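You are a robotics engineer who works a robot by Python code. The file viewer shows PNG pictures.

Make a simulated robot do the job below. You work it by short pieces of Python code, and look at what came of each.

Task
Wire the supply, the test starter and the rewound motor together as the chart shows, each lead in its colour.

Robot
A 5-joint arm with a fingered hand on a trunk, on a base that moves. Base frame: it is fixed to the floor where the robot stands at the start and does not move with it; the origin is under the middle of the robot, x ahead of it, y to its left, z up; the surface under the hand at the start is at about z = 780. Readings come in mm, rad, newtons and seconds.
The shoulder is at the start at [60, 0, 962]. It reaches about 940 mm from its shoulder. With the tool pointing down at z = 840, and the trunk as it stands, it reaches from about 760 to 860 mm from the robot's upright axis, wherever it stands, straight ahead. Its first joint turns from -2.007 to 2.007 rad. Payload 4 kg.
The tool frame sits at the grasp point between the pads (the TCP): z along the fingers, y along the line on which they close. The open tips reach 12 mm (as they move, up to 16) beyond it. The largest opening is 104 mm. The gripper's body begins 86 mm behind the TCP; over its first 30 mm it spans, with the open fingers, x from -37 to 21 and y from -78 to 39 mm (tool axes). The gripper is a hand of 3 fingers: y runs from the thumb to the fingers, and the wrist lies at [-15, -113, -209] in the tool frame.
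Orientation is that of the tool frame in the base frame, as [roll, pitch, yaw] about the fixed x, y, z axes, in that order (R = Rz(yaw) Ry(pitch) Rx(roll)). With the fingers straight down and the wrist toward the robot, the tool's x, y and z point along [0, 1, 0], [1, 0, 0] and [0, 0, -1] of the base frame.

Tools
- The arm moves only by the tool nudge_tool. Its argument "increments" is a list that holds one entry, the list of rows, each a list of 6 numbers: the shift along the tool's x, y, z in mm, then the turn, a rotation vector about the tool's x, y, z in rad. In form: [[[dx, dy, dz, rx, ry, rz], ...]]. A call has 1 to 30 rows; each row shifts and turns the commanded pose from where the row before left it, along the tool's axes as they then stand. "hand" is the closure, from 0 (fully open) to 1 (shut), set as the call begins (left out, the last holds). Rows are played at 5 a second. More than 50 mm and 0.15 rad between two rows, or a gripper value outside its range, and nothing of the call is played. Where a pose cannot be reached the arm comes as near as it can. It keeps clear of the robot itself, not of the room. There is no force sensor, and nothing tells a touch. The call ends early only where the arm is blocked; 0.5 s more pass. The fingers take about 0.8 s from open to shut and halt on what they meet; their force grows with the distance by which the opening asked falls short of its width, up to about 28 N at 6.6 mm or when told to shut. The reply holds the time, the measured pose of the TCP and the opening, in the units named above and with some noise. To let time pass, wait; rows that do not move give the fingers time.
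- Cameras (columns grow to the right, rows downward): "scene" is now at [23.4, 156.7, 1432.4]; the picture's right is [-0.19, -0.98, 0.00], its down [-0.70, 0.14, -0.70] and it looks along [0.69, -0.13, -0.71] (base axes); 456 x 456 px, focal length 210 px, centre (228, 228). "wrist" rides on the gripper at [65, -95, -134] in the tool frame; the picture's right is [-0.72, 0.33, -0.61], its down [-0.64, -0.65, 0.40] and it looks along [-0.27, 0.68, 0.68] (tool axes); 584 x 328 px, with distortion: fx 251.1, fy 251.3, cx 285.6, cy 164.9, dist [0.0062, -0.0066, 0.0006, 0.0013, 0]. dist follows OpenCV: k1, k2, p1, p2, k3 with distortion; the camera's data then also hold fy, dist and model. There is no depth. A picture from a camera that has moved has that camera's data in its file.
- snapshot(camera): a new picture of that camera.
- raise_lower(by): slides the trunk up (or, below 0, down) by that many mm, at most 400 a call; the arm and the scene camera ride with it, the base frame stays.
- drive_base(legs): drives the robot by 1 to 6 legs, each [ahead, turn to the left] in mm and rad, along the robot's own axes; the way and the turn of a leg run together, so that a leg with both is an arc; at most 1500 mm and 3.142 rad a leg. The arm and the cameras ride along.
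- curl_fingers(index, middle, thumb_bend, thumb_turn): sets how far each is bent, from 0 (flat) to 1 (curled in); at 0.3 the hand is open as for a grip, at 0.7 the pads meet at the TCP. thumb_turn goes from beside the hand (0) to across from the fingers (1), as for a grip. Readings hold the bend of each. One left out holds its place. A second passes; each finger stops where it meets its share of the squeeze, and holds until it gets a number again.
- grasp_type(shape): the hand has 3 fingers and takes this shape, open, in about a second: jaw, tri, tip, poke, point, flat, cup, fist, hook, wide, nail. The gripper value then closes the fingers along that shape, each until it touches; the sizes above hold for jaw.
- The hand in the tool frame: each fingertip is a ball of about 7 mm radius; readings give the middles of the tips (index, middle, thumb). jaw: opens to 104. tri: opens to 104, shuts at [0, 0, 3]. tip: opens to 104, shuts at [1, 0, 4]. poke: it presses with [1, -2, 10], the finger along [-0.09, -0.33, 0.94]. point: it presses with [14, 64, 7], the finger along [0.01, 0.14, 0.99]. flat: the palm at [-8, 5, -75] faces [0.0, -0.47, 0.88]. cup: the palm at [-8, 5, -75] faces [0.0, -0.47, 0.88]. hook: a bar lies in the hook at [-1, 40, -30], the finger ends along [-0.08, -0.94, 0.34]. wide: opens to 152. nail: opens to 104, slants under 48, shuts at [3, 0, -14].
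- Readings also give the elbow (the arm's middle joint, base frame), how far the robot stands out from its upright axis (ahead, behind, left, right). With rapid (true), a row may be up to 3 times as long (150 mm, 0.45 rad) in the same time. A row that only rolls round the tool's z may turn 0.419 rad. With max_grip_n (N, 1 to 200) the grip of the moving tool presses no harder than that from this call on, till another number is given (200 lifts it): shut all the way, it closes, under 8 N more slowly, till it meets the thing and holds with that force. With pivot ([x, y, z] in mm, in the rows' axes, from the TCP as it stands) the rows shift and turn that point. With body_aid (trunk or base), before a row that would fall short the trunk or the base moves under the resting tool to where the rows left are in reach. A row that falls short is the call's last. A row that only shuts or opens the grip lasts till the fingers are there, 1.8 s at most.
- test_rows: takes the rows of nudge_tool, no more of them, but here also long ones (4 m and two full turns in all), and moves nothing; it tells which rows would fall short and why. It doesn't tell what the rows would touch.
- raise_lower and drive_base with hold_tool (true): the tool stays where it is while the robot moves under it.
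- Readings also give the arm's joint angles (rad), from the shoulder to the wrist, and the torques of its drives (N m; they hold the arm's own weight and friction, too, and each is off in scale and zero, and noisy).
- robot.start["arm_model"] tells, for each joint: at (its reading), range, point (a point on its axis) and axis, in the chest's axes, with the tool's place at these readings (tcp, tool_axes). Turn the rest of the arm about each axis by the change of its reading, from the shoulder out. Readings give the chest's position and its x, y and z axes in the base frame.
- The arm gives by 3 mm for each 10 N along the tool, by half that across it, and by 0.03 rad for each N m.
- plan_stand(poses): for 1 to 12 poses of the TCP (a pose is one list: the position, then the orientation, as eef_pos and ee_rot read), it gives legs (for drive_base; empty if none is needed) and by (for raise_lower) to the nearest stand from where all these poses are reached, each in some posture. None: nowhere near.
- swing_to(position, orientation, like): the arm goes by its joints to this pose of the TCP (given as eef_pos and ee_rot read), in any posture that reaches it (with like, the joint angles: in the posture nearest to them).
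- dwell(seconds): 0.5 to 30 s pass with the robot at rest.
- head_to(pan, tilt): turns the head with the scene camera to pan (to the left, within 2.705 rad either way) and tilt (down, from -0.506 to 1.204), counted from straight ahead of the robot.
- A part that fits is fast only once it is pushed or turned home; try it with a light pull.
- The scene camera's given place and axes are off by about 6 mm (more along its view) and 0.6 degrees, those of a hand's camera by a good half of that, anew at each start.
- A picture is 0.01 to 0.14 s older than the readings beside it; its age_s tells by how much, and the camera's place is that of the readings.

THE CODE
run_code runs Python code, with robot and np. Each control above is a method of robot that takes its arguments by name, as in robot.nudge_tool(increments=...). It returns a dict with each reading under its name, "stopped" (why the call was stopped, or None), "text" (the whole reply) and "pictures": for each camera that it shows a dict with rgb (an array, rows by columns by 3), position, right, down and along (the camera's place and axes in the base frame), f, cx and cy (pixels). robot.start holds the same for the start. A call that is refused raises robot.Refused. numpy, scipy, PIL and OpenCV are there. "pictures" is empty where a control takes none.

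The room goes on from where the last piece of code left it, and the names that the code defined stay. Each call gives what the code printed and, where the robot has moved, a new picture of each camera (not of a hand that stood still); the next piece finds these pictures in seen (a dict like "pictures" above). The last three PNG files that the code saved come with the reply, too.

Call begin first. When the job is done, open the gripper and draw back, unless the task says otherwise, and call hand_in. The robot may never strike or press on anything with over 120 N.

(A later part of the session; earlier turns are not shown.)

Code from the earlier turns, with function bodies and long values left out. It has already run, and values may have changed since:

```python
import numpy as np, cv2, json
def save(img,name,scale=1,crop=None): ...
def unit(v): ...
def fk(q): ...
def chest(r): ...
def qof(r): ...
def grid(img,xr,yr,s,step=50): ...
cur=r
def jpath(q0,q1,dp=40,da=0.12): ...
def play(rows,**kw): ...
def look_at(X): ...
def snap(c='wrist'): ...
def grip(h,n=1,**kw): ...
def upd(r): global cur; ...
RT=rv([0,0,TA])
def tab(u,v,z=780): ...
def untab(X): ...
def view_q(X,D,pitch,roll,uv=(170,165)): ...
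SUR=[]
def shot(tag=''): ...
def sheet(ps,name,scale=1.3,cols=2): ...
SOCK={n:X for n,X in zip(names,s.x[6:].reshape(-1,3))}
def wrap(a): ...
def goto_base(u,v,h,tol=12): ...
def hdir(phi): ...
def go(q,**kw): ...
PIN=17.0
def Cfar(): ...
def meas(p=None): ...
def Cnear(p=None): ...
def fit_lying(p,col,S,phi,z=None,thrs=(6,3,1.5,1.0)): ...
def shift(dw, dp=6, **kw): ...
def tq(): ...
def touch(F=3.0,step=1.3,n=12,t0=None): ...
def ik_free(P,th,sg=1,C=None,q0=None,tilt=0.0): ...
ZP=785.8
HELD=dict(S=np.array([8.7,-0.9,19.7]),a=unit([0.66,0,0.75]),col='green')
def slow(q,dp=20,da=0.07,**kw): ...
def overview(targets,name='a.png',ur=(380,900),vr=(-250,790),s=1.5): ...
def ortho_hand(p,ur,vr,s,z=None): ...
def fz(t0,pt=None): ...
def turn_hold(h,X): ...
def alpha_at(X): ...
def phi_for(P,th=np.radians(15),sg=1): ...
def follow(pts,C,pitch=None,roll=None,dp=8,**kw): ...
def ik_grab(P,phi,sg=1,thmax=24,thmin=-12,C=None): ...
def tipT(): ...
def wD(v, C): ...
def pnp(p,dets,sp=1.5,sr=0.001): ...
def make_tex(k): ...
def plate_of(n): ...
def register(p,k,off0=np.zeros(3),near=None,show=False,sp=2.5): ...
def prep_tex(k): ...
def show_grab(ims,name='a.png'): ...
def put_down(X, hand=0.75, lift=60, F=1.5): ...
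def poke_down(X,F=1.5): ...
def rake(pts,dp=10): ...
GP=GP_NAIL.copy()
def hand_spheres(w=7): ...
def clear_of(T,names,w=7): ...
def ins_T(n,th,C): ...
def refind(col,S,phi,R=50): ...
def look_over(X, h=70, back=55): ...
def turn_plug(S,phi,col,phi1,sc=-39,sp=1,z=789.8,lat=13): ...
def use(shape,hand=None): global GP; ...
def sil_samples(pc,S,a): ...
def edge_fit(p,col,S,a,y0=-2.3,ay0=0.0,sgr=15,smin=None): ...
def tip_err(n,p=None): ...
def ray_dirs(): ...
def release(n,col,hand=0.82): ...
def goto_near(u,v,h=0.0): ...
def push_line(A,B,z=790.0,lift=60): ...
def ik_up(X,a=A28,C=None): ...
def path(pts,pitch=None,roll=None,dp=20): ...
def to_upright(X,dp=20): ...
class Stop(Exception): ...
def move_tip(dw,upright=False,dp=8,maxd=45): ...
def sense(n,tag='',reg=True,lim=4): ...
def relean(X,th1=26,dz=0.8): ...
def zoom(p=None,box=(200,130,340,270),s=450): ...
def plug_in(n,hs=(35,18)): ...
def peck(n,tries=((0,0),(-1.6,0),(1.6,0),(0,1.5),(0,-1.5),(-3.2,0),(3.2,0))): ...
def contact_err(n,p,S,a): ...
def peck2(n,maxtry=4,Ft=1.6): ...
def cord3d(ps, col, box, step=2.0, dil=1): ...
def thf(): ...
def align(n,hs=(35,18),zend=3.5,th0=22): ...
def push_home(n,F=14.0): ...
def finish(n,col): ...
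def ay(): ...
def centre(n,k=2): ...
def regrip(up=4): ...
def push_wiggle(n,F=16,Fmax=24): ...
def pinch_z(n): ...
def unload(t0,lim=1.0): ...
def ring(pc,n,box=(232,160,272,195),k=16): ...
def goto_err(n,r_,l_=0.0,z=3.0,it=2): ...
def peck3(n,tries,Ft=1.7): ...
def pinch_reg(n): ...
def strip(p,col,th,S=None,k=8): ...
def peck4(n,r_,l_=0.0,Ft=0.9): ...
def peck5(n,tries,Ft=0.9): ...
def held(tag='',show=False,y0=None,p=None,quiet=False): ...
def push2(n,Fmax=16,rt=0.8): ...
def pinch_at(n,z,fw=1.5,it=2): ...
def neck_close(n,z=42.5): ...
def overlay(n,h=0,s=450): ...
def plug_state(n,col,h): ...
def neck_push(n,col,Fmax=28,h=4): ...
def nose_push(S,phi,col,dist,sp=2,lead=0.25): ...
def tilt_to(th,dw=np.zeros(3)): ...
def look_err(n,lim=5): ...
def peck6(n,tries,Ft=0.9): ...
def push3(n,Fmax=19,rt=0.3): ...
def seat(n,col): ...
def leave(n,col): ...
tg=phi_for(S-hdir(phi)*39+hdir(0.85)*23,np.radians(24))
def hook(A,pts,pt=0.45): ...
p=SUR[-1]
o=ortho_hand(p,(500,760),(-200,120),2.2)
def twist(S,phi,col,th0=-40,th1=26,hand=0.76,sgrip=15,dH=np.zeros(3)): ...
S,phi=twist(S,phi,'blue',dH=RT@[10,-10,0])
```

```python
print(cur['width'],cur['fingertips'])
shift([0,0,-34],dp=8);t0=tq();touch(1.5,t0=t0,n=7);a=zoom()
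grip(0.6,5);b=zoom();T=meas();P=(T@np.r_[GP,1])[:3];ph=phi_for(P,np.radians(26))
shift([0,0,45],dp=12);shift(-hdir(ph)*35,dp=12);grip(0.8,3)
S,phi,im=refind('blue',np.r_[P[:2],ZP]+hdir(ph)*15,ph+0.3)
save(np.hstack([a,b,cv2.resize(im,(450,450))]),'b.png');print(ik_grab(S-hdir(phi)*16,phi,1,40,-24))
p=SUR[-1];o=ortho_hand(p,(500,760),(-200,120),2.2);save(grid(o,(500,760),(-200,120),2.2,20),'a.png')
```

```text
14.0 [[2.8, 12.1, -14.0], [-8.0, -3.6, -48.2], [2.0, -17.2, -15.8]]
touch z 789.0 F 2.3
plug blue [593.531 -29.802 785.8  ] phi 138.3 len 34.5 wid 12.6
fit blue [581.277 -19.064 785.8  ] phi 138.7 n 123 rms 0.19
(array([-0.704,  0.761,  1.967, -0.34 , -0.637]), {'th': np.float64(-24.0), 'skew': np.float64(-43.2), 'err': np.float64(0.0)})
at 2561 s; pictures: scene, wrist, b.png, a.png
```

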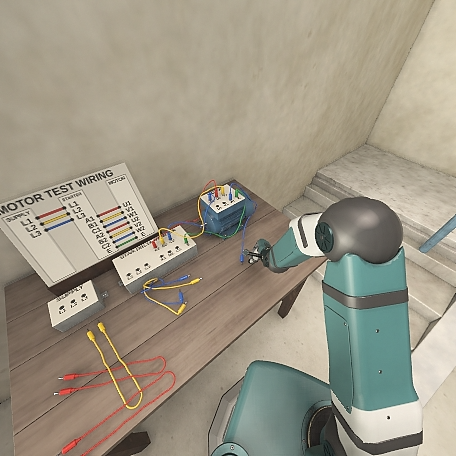

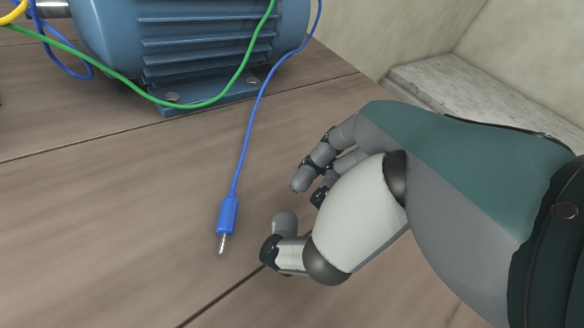

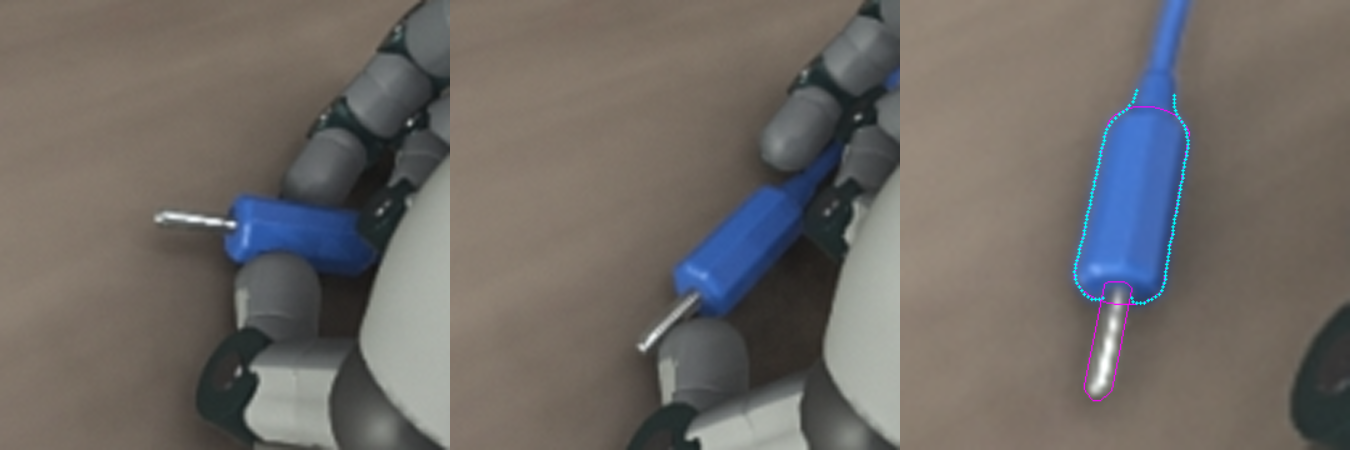

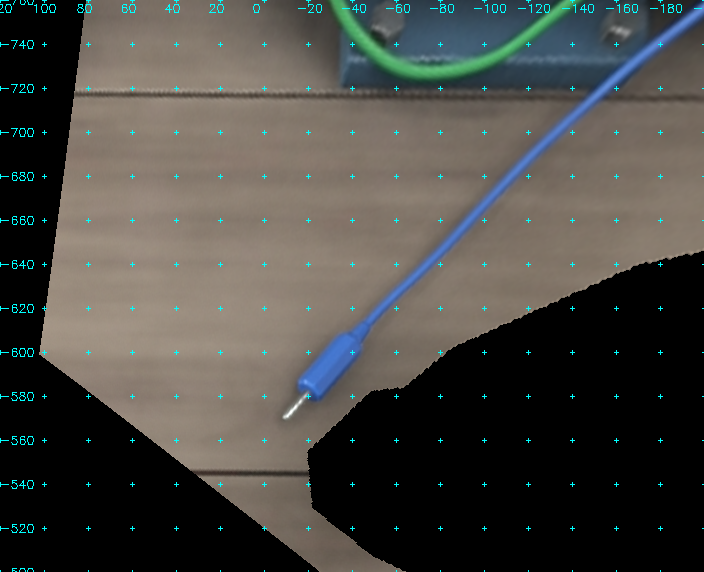

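```python
def twist_grab(S,phi,col,th0=-40,th1=28,hand=0.76,sgrip=16,dH=np.zeros(3)):
    use('nail',hand);P=S-hdir(phi)*sgrip;ik=lambda P,t,C=None,q0=None:ik_free(P,np.radians(t),C=C,q0=q0)
    hd=lambda q:(lambda y:np.arctan2(y[1],y[0])+np.pi/2)(untab((Cfar()@fk(q))[:3,1]))
    q=ik(P,th0);print('skew',np.degrees(wrap(hd(q)-phi)),q)
    go(ik(P+[0,0,100],th0));go(ik(P+[0,0,45]-hdir(phi)*25,th0));S,phi,im=fit_lying(shot('tw'),col,S,phi,z=ZP);P=S-hdir(phi)*sgrip
    go(ik(P+[0,0,26],th0,Cnear()));t0=tq();slow(ik(np.r_[P[:2],793],th0,Cnear()),dp=12)
    if fz(t0)<2: touch(2,t0=t0)
    ims=[zoom(None,(205,135,345,275),350)];grip(1.0,8,max_grip_n=5);shift([0,0,1.5]);ims.append(zoom(None,(205,135,345,275),350));print('w',cur['width'])
    C=chest(cur);q0=qof(cur);P0=(C@fk(q0)@np.r_[GP,1])[:3];h0=hd(q0);H=P0-hdir(phi)*(39-sgrip);rows=[];N=int(np.ceil(abs(th1-th0)/4))
    for i in range(1,N+1):
        t=th0+(th1-th0)*i/N;ph=phi+wrap(hd(ik(P0,t,C,q0))-h0);X=H+hdir(ph)*(39-sgrip)+dH*i/N
        q=ik(X,t,C,q0);rows+=jpath(q0,q,dp=8,da=0.05);q0=q
    play(rows);ims.append(zoom(None,(205,135,345,275),350));print('w',cur['width'],'z',(meas()@np.r_[GP,1])[2],cur['fingertips'])
    for Fg in [12,200]: grip(1.0,3,max_grip_n=Fg)
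    shift([0,0,18],dp=6);a=np.radians(th1);HELD.update(col=col,a=np.array([np.cos(a),0,np.sin(a)]));HELD['S']=np.array([2.8,-2.3,-13.5])+HELD['a']*15
    print('w',cur['width'],cur['fingertips']);ims.append(cv2.resize(held('got'),(350,350)));save(np.hstack(ims),'b.png')
twist_grab(S,phi,'blue',dH=RT@[-10,-70,0]);print(ay())
s0,_=strip(SUR[-1],'blue',thf(),HELD['S']);save(s0,'a.png')
```

```text
skew -30.129196683706674 [-0.721  0.788  2.05  -0.609 -0.949]
fit blue [581.436 -19.359 785.8  ] phi 138.4 n 122 rms 0.26
touch z 788.1 F 2.4
w 7.7
w 8.3 z 787.9534568100271 [[3.8, 6.9, -12.8], [-9.0, -3.1, -53.3], [2.8, -17.4, -14.4]]
w 4.5 [[3.9, 6.9, -14.3], [-8.7, -1.4, -59.4], [3.8, -13.9, -15.4]]
got w 4.5 S [15.6 -2.3 -6.5] th 19.6 res 0.42 n 50 tip [639.7 -78.5 807.1] off-vert 98.3
-0.022310514159733466
at 2586 s; pictures: scene, wrist, b.png, a.png
```

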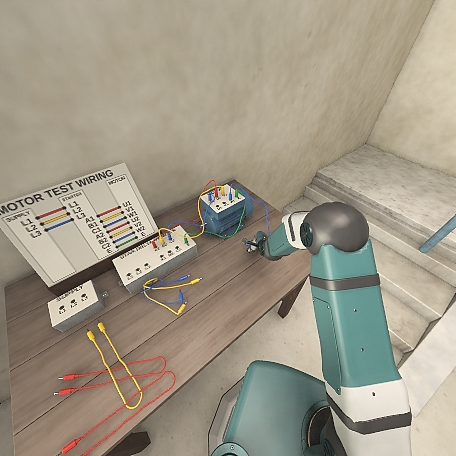

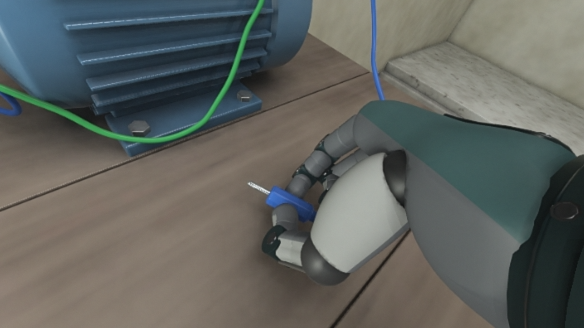

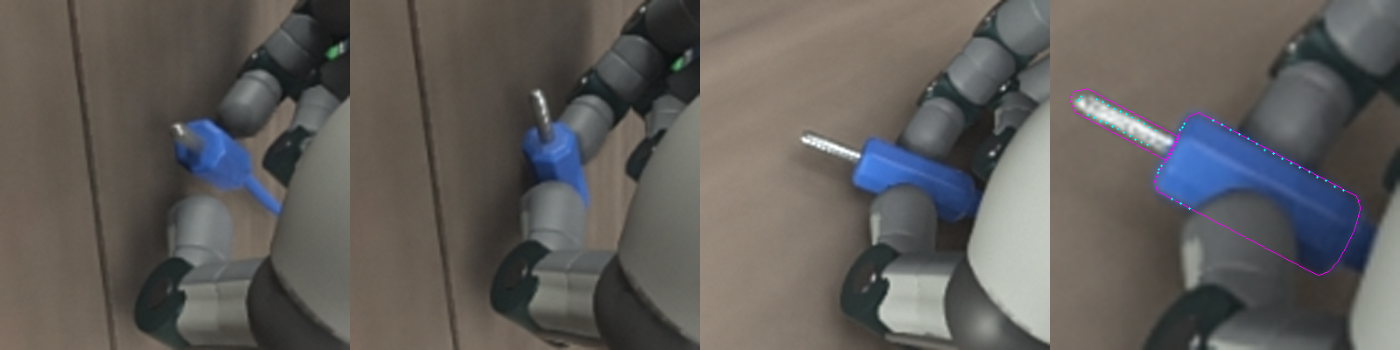

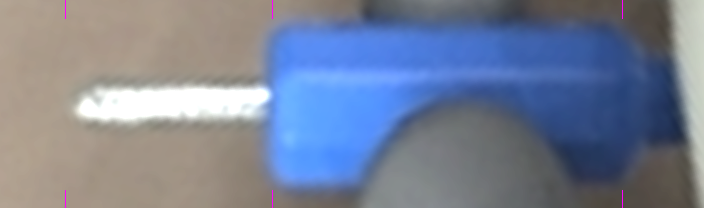

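```python
_ef=edge_fit
def edge_fit(p,col,S,a,y0=None,ay0=0.0,sgr=15,smin=None):
    return _ef(p,col,S,a,y0=HELD.get('y0',-2.3) if y0 is None else y0,ay0=ay0,sgr=sgr,smin=smin)
HELD['y0']=-3.6
path([tab(630,-110,900),tab(660,-130,1100)],dp=20);print(cur['width'])
path([tab(700,-110,1290)],pitch=0.6,dp=20);look_at(tab(740,0,1000));a=snap('scene')
path([tab(690,30,1230),tab(680,120,1080)],dp=18);held('m');b=snap('scene')
n='C1';T,e,q=ins_T(n,np.radians(20),Cfar());print(e,q,clear_of(T,['E','C2','B2','A2'],w=13))
to_upright(SOCK[n]+RT@[-50,0,110]);held('u1')
to_upright(SOCK[n]+[0,0,60],dp=12);HELD['off']=np.zeros(3);held('u2');print(ay(),cur['fingertips'])
e=sense(n);s0,_=strip(SUR[-1],'blue',thf(),HELD['S']);save(s0,'b.png');save(np.hstack([a['rgb'],b['rgb']]),'a.png',1.6)
```

```text
4.1
m w 4.1 S [15.5 -3.6 -7.2] th 23.6 res 0.18 n 48 tip [ 700.6  145.5 1083. ] off-vert 99.9
6.152123531200804e-13 [-1.109  0.891  1.762 -0.805 -1.355] {'E': 16.1, 'C2': 34.8, 'B2': 25.8, 'A2': 33.0}
u1 w 4.5 S [14.3 -3.6 -6.6] th 28.3 res 0.04 n 48 tip [719.  172.2 960.4] off-vert 4.7
u2 w 4.5 S [14.9 -3.6 -7. ] th 26.1 res 0.10 n 45 tip [766.2 170.6 909.4] off-vert 2.1
-0.15755081252778186 [[3.8, 6.6, -13.1], [-8.7, -1.4, -59.4], [0.9, -13.0, -14.2]]
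 w 4.5 S [16.6 -3.6 -6.2] th 26.3 res 0.06 n 46 tip [766.1 171.1 907.6] off-vert 1.9
   err [-1.426 -0.521 56.313] cc 0.97 n 17256 off [ 0.419  0.1   -0.11 ]
at 2609 s; pictures: scene, wrist, b.png, a.png
```

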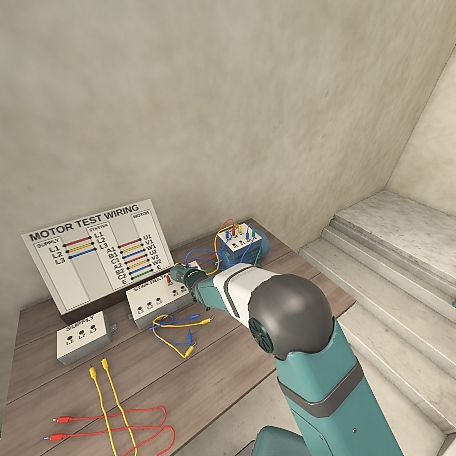

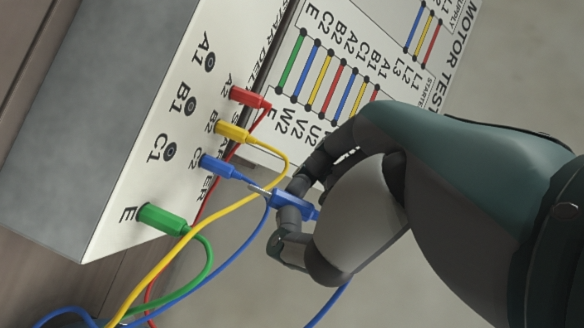

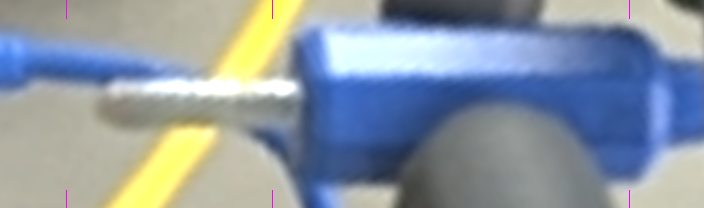

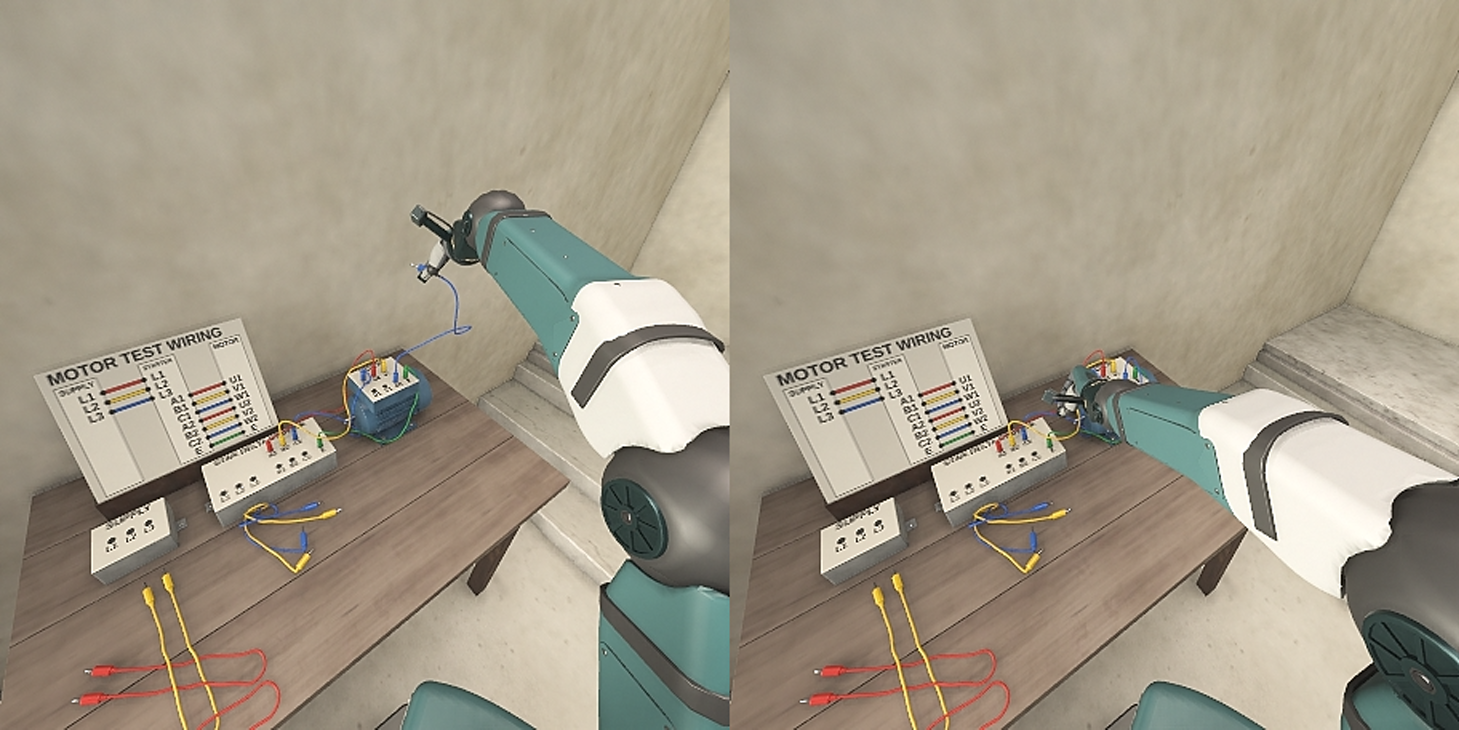

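```python
HELD['S']=np.array([14.7,-3.6,-6.9]);e=tip_err(n)
move_tip(np.array([0,0,30])+ray_dirs()[0]*2-e,True);e=sense(n,'30',lim=6);i1=HELD['im']
move_tip(np.array([0,0,11])+ray_dirs()[0]*2.5-e,True);e=sense(n,'11',lim=6);print(ay());s0,_=strip(SUR[-1],'blue',thf(),HELD['S']);save(s0,'b.png')
save(np.hstack([i1,HELD['im']]),'a.png')
```

```text
30 w 4.5 S [15.  -3.6 -7.1] th 25.8 res 0.06 n 48 tip [767.5 173.1 879.8] off-vert 1.0
   err [ 0.062  1.292 29.317] cc 0.96 n 12294 off [0.162 0.457 0.544]
11 w 4.5 S [15.3 -3.6 -7.7] th 23.0 res 0.07 n 41 tip [769.5 173.  861.6] off-vert 3.0
   err [ 1.526  0.736 10.757] cc 0.94 n 9266 off [-0.962 -0.886 -0.432]
-0.12797810347208183
at 2612 s; pictures: scene, wrist, b.png, a.png
```

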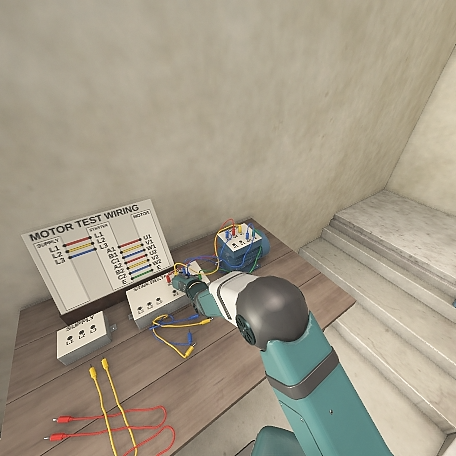

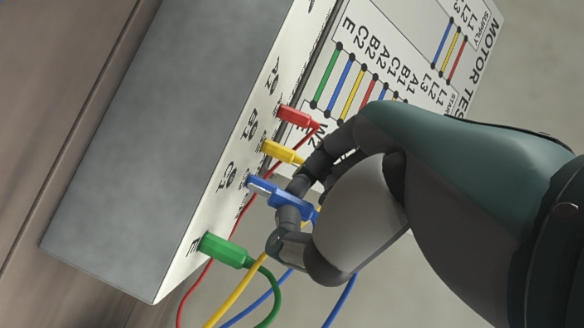

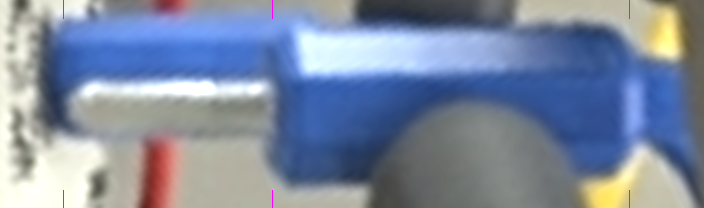

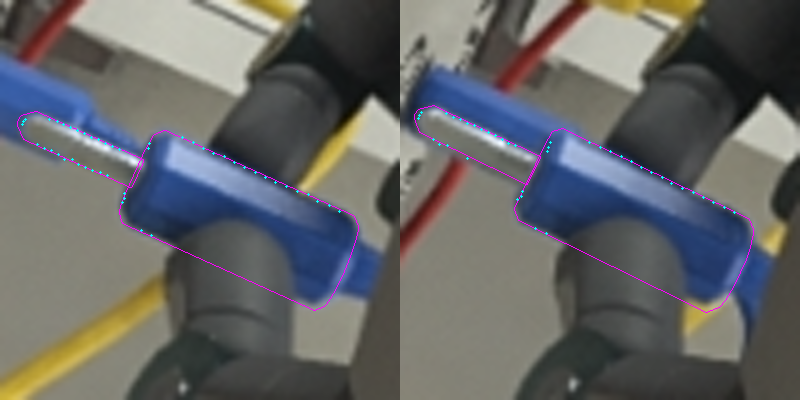

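```python
a_=np.radians(25.0);HELD.update(S=np.array([15.0,-3.6,-7.2]),a=np.array([np.cos(a_),0,np.sin(a_)]));HELD['freeze']=True
def look_err(n,lim=5):
    upd(robot.dwell(seconds=0.5));p=shot('le')
    if not HELD.get('freeze'):
        r1=edge_fit(p,HELD['col'],HELD['S'],HELD['a']);dS=r1[0]+PIN*r1[1]-tipT()
        if r1[4]>25 and np.linalg.norm(dS)<lim: HELD.update(S=r1[0],a=r1[1])
        elif np.linalg.norm(dS)>=lim: raise Stop('fit jump')
    g=register(p,plate_of(n),near=SOCK[n],off0=HELD['off']);T=meas(p);T[:3,3]+=HELD['off'];ek=(T@np.r_[tipT(),1])[:3]-SOCK[n]
    if g is None or g['cc']<0.8: return ek,p
    ei=(g['T']@np.r_[tipT(),1])[:3]-SOCK[n];d,l=ray_dirs()
    if np.linalg.norm(ei-ek)>4: return ek,p
    return ei+d*((ek-ei)@d)*0.5,p
st,ims=peck6(n,[2.5,4.0,1.0]);save(np.hstack(ims),'a.png');print(st)
```

```text
2.5 blk pre 4.2 0.2 0.1 | -1.9/0.1 -3.1/0.3 -3.1/0.3 -3.1/0.4 -3.0/2.1 -3.5/3.3 -5.1/3.8 | kin 3.0 -0.3 img 2.3 0.5 z -4.5 dS [ 0.4  0.  -1.7] 3.8 ay -0.04 th 25
maybe
at 2622 s; pictures: scene, wrist, a.png
```

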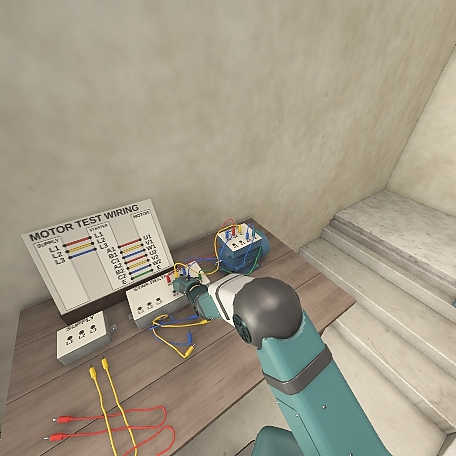

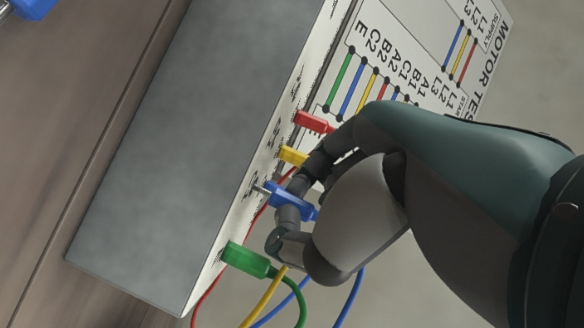

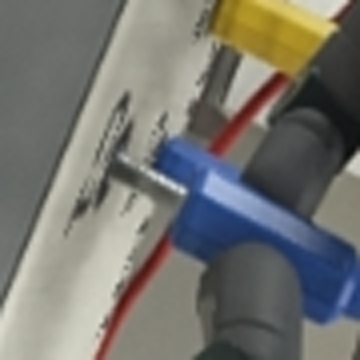

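```python
print(seat(n,'blue'))
```

```text
push -5.7/5.0 -5.8/5.6 -9.6/3.7 -10.5/5.4 -10.8/6.8 -11.3/8.0 -11.6/9.0 -11.8/10.5 -12.2/12.0 -12.8/13.6 -13.1/15.3 -14.0/16.7 -14.4/18.9 -14.7/19.7 ray 0.4 lat 0.6 snap False
back -15.1/15.5 -15.0/13.7 -15.2/10.8 -13.5/7.3 -13.2/5.7 -13.2/2.4 -13.0/1.5 -13.0/-1.0
  pinch [-0.5  2.1 20. ]
  pinch [ 3.5 -1.9 43. ]
top 34.5 lat 0.5
(False, np.float64(34.5))
at 2636 s; pictures: scene, wrist, a.png
```

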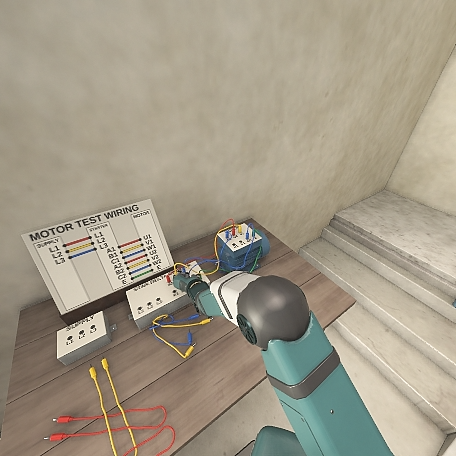

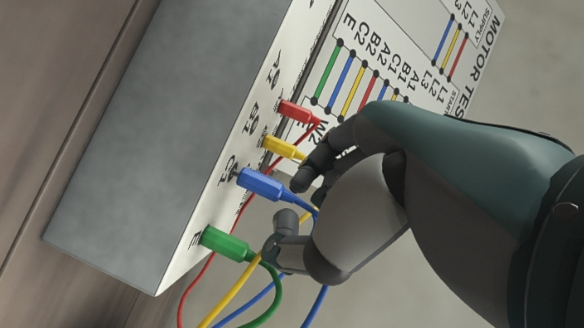

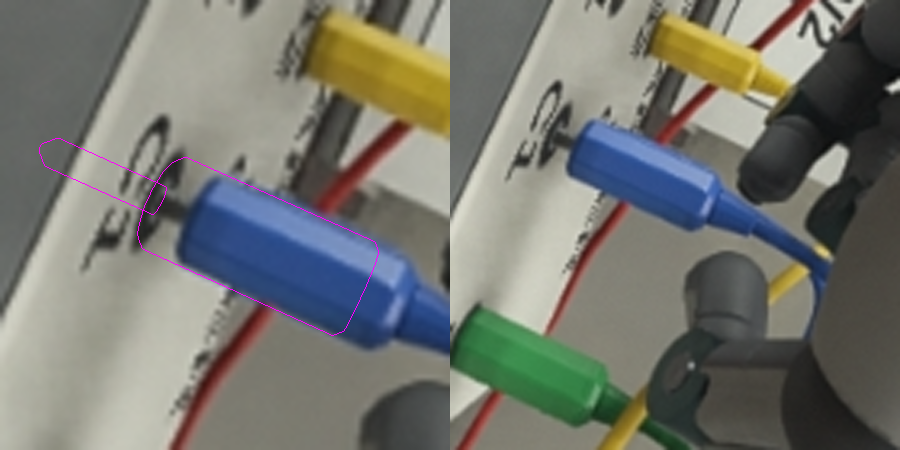

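```python
def neck(n,col):
    upd(robot.dwell(seconds=0.5));HELD['t0']=tq();grip(1.0,8,max_grip_n=6);upd(robot.dwell(seconds=0.5));print(cur['width'],untab(pinch_z(n)).round(1),round(fz(HELD['t0']),1))
    t0=HELD['t0'];grip(1.0,3,max_grip_n=15);log=[]
    for k in range(24):
        lat,top,l,pc=plug_state(n,col,3);f_=fz(t0,GP);e=pinch_z(n);log.append('%.1f/F%.1f/l%.1f/t%.1f'%(e[2],f_,lat,top))
        if f_>30 or e[2]<31.5 or (f_>14 and e[2]<35.6): break
        shift(np.array([0,0,-1.6])-l*np.clip(lat*0.8,-1,1)*(0.3<abs(lat)<4))
    print(' '.join(log),untab(e).round(1),cur['width']);unload(t0,2.0);grip(0.83,4,max_grip_n=200);shift([0,0,6]);upd(robot.dwell(seconds=0.5))
    lat,top,l,pc=plug_state(n,col,0);print('top',top,'lat',lat);save(np.hstack([overlay(n),zoom()]),'a.png');return top
top=neck(n,'blue')
```

```text
0.7 [ 1.1 -2.  42.9] 1.1
43.0/F1.7/l0.8/t34.5 42.9/F4.2/l0.8/t34.8 41.9/F6.5/l0.8/t34.5 41.9/F8.5/l0.8/t34.2 40.8/F10.1/l0.5/t33.0 38.0/F8.3/l0.5/t31.8 38.0/F9.8/l0.5/t30.8 36.8/F11.5/l0.5/t30.5 36.7/F13.6/l0.5/t30.0 37.3/F16.2/l0.5/t30.0 36.1/F16.2/l0.0/t29.8 36.0/F17.3/l0.5/t29.8 35.8/F20.7/l0.5/t29.8 34.9/F24.8/l0.8/t29.5 [ 2.7 -4.8 34.9] 0.0
top 32.5 lat 0.25
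at 2653 s; pictures: scene, wrist, a.png
```

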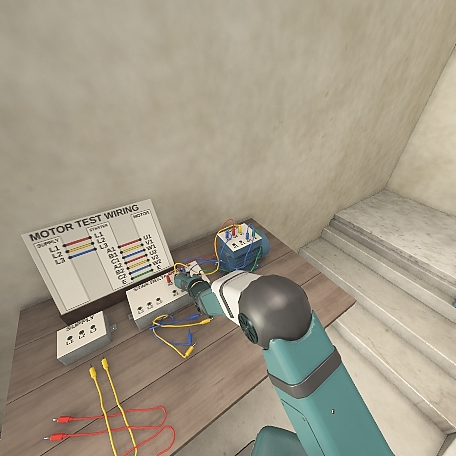

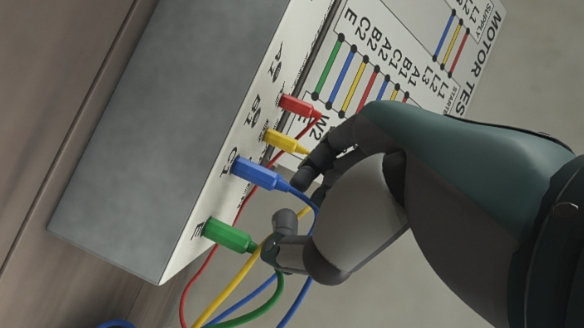

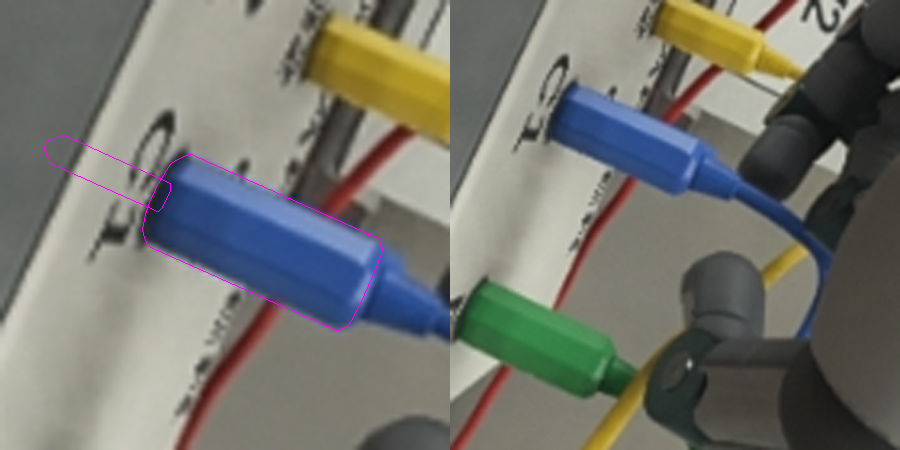

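```python
b=leave(n,'blue');HELD['freeze']=False;HELD['y0']=-2.3
path([tab(620,180,1060)]);look_at(tab(780,50,880));a=snap('scene')
q,e=view_q(tab(780,40,880),330,1.1,0.3,(170,165));go(q);c=shot('ov');save(c['rgb'],'b.png',2)
X0=tab(560,300,1050);path([X0],pitch=1.0);turn_hold(1.2,X0)
acc=overview([(tab(540,560,780),300,1.3,0.4)],ur=(380,760),vr=(330,780),s=2.4);save(SUR[-1]['rgb'],'c.png',2)
```

```text
at 2709 s; pictures: scene, wrist, b.png, a.png, c.png
```

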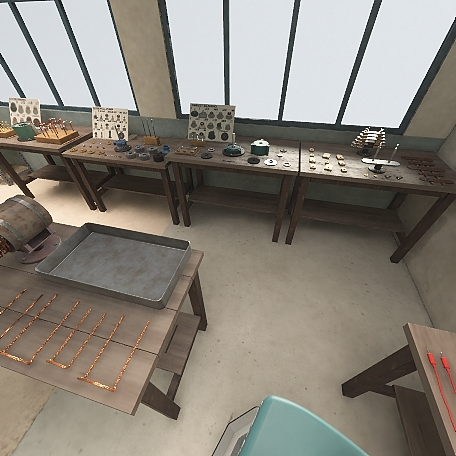

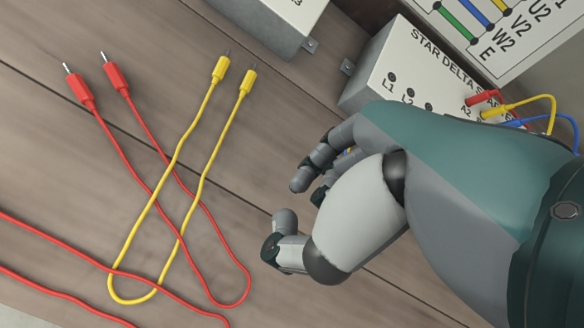

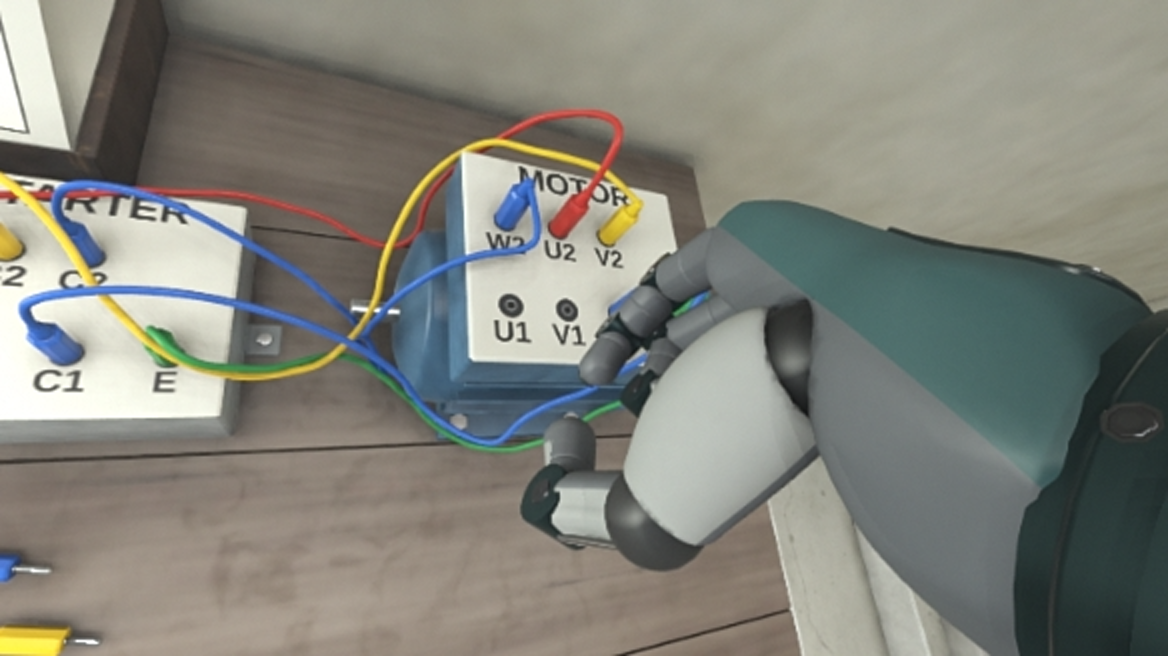

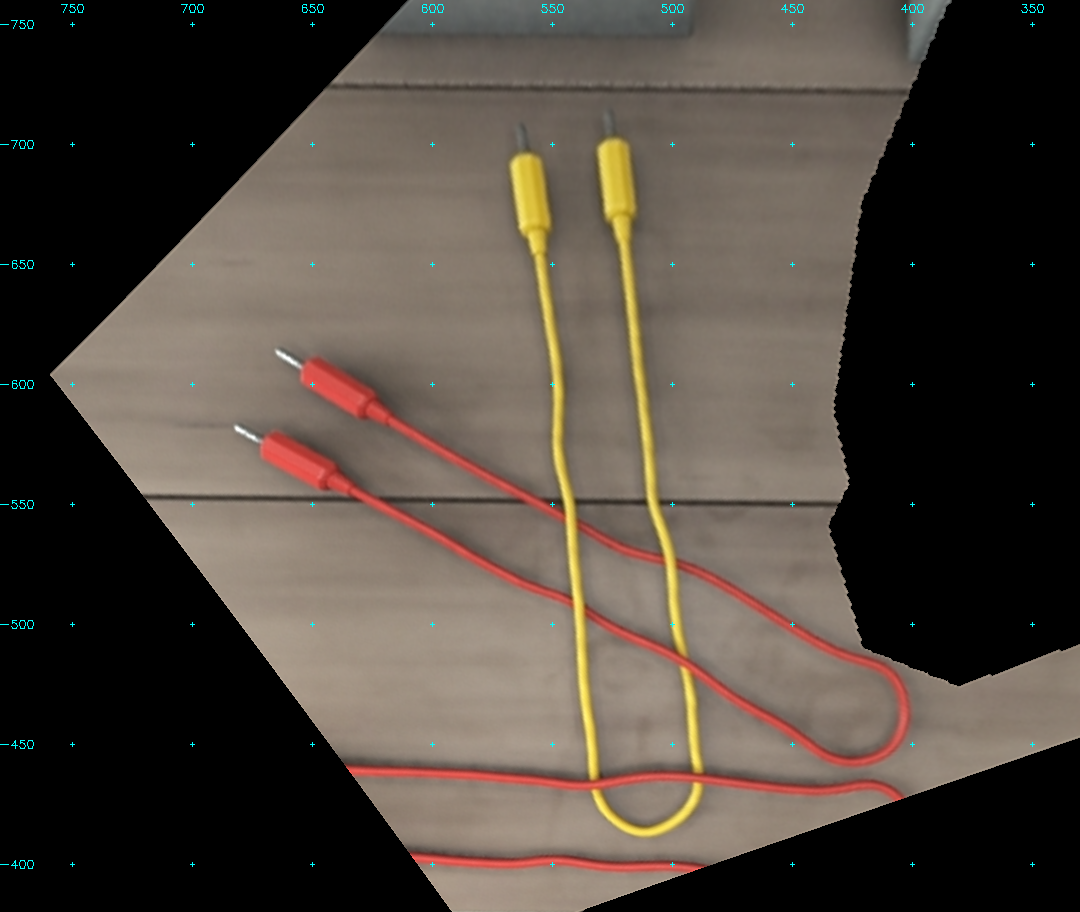

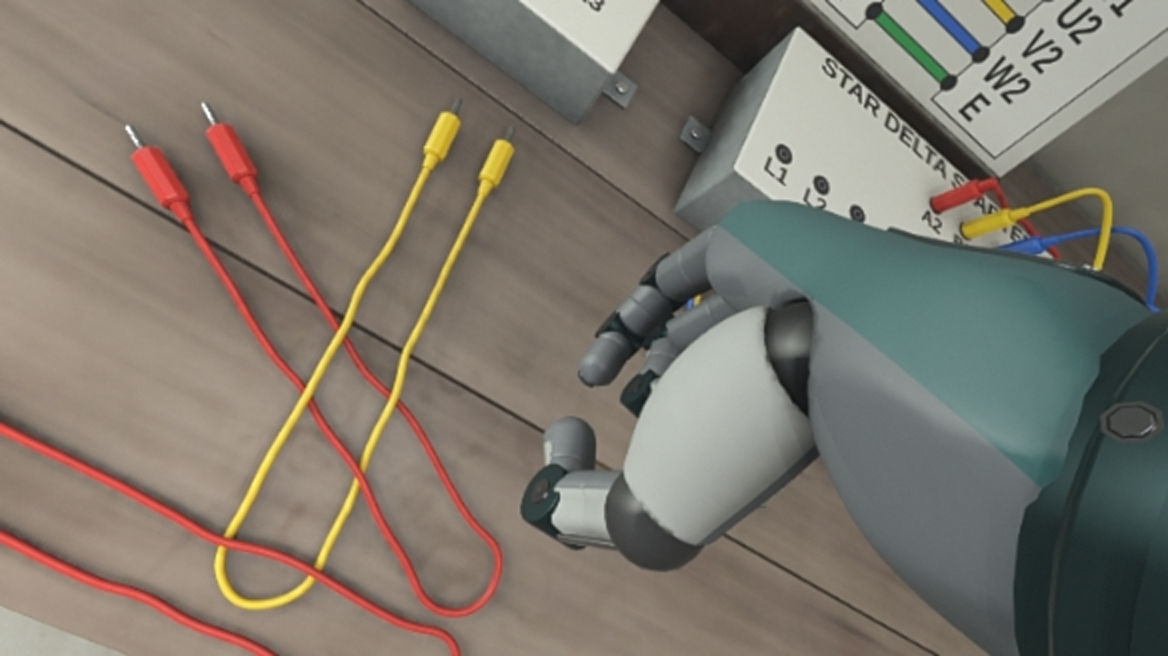

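```python
use('poke');X=tab(425,420)
print(ik_free(np.r_[X[:2],790],0),untab((Cfar()@fk(ik_free(np.r_[X[:2],790],0))@np.r_[GP,1])[:3]))
look_over(X,h=70,back=55);p=shot('x')
o=ortho_hand(p,(370,520),(340,560),4);save(grid(o,(370,520),(340,560),4,20),'a.png')
```

```text
[ 0.924  0.448  2.556 -0.497 -0.002] [425.553 420.183 789.876]
at 2713 s; pictures: scene, wrist, a.png
```

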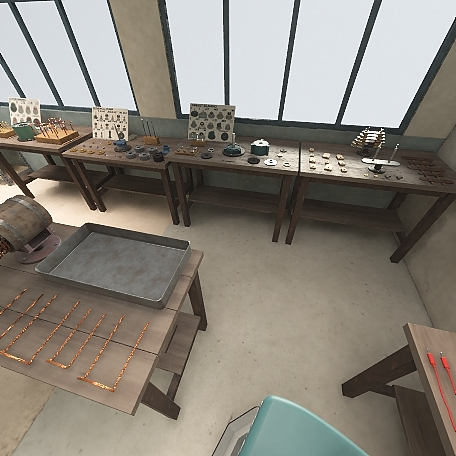

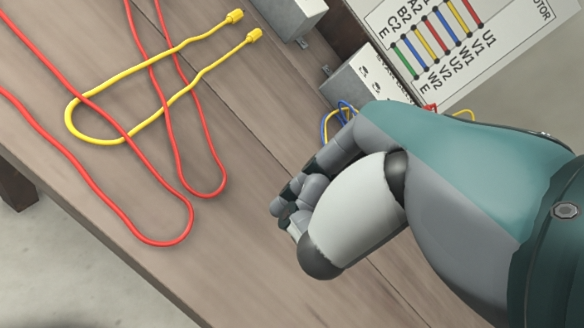

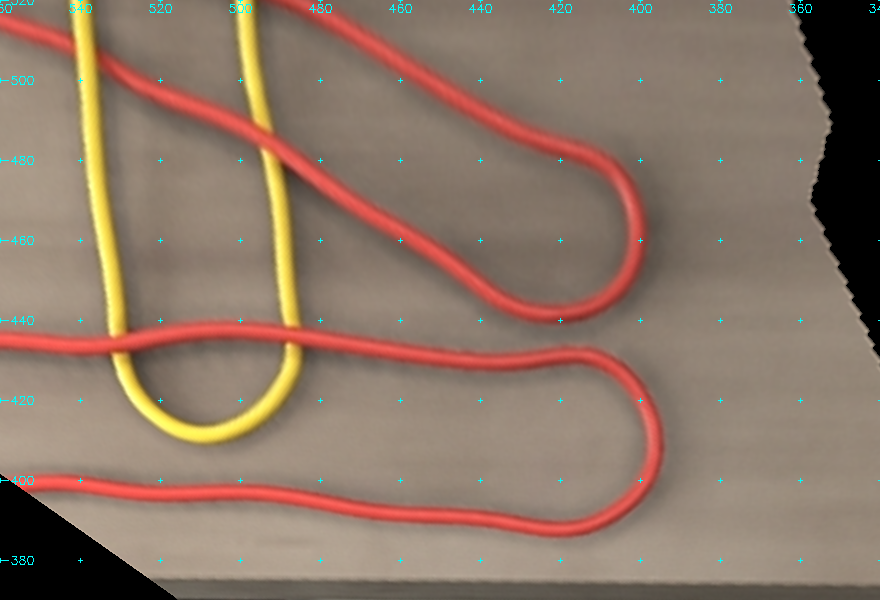

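```python
path([tab(520,380,960)])
goto_base(-40,110,1.2)
look_over(tab(420,420),h=70,back=55);p=shot('x')
o=ortho_hand(p,(370,520),(340,560),4);save(grid(o,(370,520),(340,560),4,20),'b.png')
t0=poke_down(tab(410,420));shift([0,0,0.9]);a=shot('x')
rake([tab(412,330),tab(414,270)],dp=10);b=shot('x');sheet([a,b],'a.png')
```

```text
base [-35.344 110.018] 68.7549354156988
touch z 788.2 F 2.4
at 2730 s; pictures: scene, wrist, b.png, a.png
```

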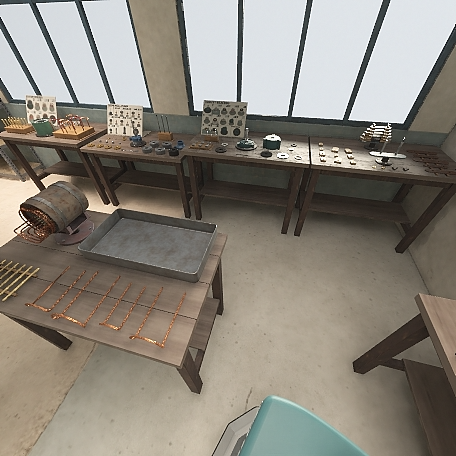

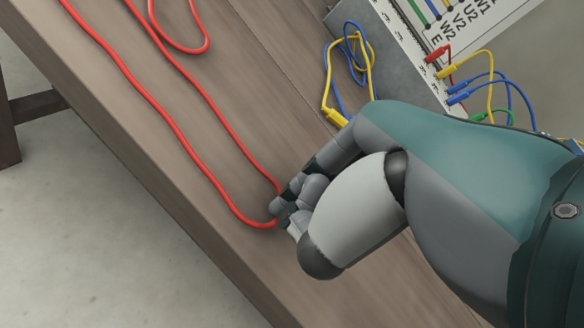

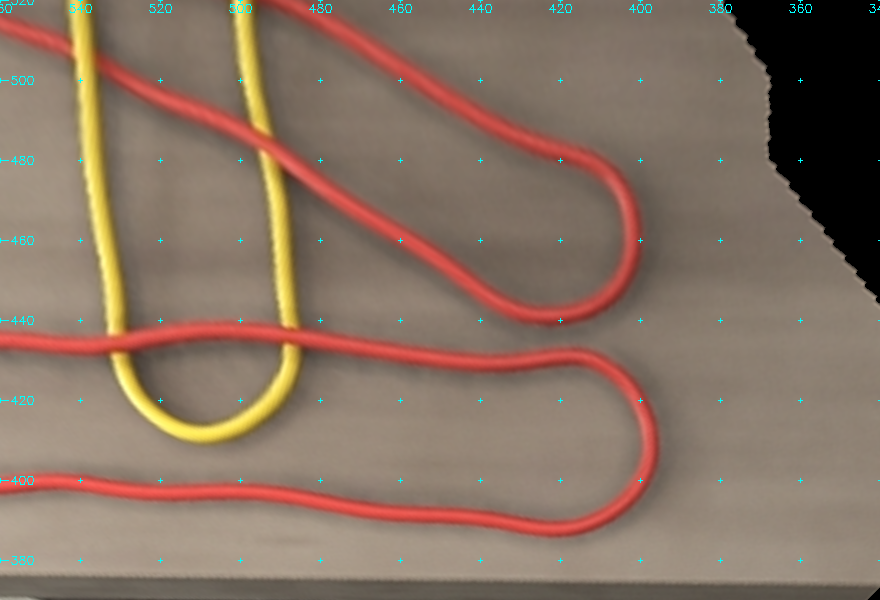

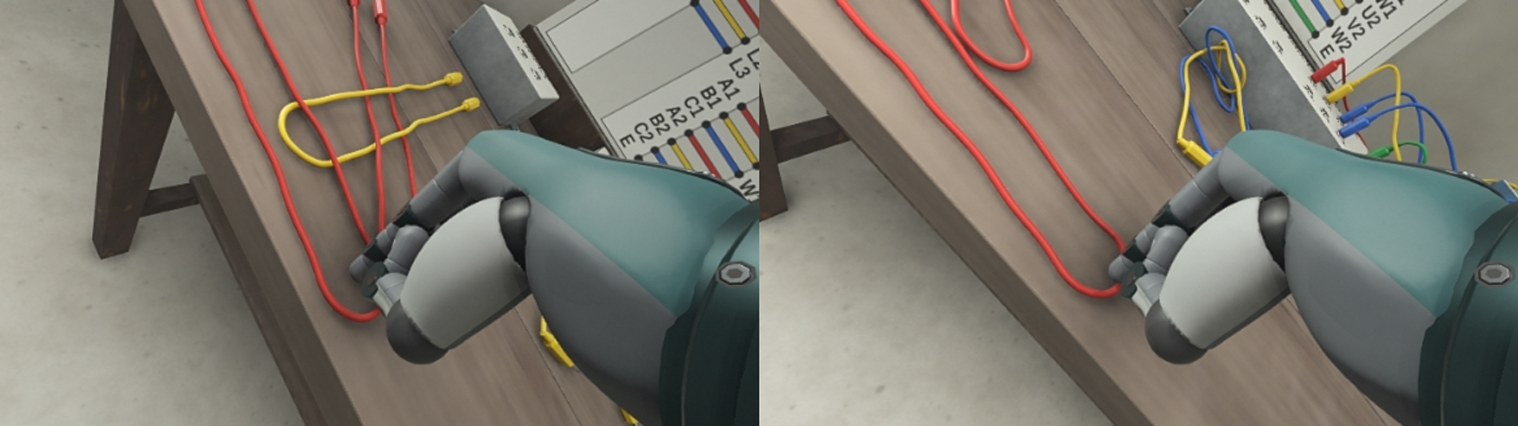

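```python
rake([tab(420,180),tab(432,80),tab(452,-40)],dp=10);shift(RT@[0,6,0]);shift([0,0,60],dp=15)
path([tab(500,100,980)])
acc=overview([(tab(480,170,780),330,1.3,0.4),(tab(540,520,780),330,1.3,0.4)],ur=(360,760),vr=(-100,780),s=1.7)
```

```text
at 2749 s; pictures: scene, wrist, a.png
```

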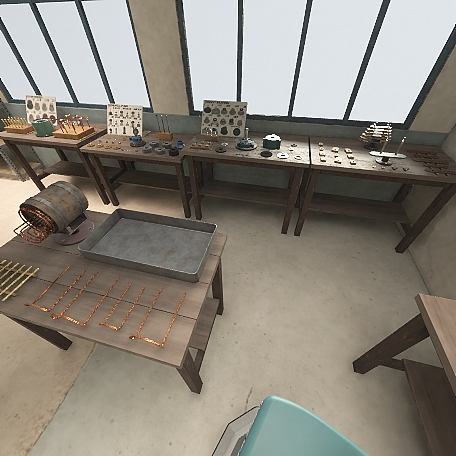

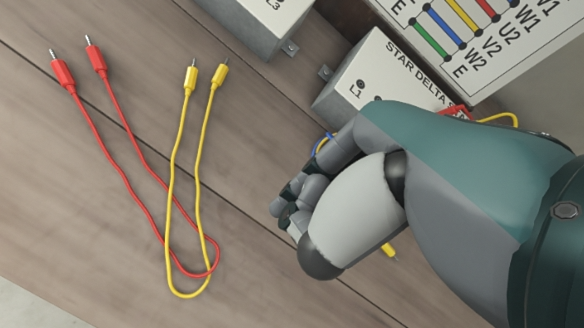

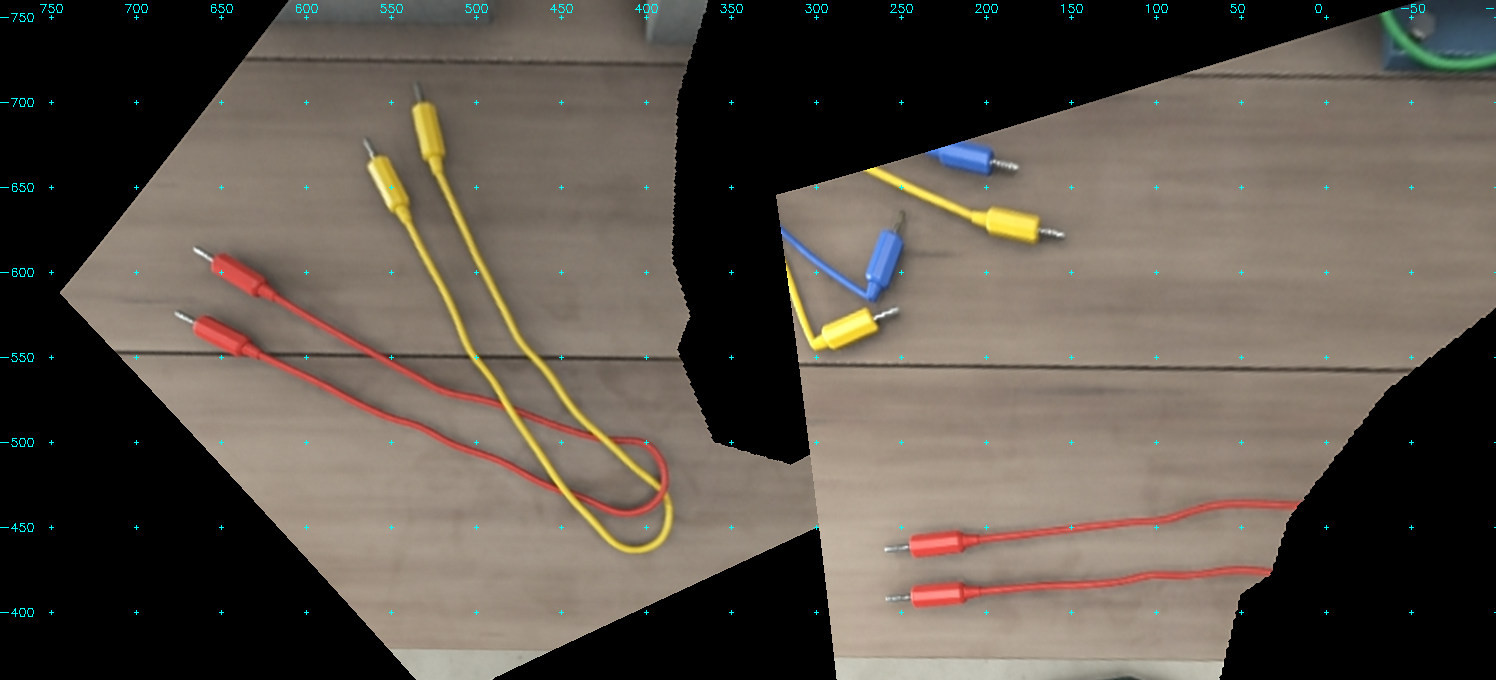

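```python
path([tab(480,330,1000)])
goto_base(20,760,-0.3)
go(ik_free(tab(600,560,950),0));look_over(tab(670,545),h=70,back=50);p=shot('x')
S,phi,im=fit_lying(p,'yellow',tab(667,560,ZP),np.radians(25),z=ZP);S2,phi2,im=fit_lying(p,'yellow',tab(700,532,ZP),np.radians(12),z=ZP)
Sy,phy=S,phi
A=S2-hdir(phi2)*14+hdir(phi2+np.pi/2)*18;print(untab(A))
def push_line2(A,B,pt=0.5,z=789.5,lift=50):
    A=np.r_[A[:2],z];B=np.r_[B[:2],z];d=hdir(alpha_at(A))
    path([A+[0,0,70]-d*30],pitch=pt,roll=0.0);path([A+[0,0,22]],dp=12);C=Cnear()
    follow([A],C,dp=6);follow(list(np.linspace(A,B,int(np.linalg.norm(B-A)/20)+2)[1:]),C,dp=7)
    u=unit(B-A);follow([B-u*4,B-u*4+[0,0,lift]-d*20],C,dp=15)
push_line2(A,A+RT@[-4,-62,0])
look_over(tab(650,530),h=90,back=50);p=shot('x');o=ortho_hand(p,(420,760),(340,700),2.2);save(grid(o,(420,760),(340,700),2.2,20),'a.png')
```

```text
base [  4.343 746.064] -17.647100090029344
fit yellow [663.191 555.745 785.8  ] phi 27.2 n 143 rms 0.18
fit yellow [694.874 529.405 785.8  ] phi 13.2 n 122 rms 0.19
[677.129 543.726 785.8  ]
at 2776 s; pictures: scene, wrist, a.png
```

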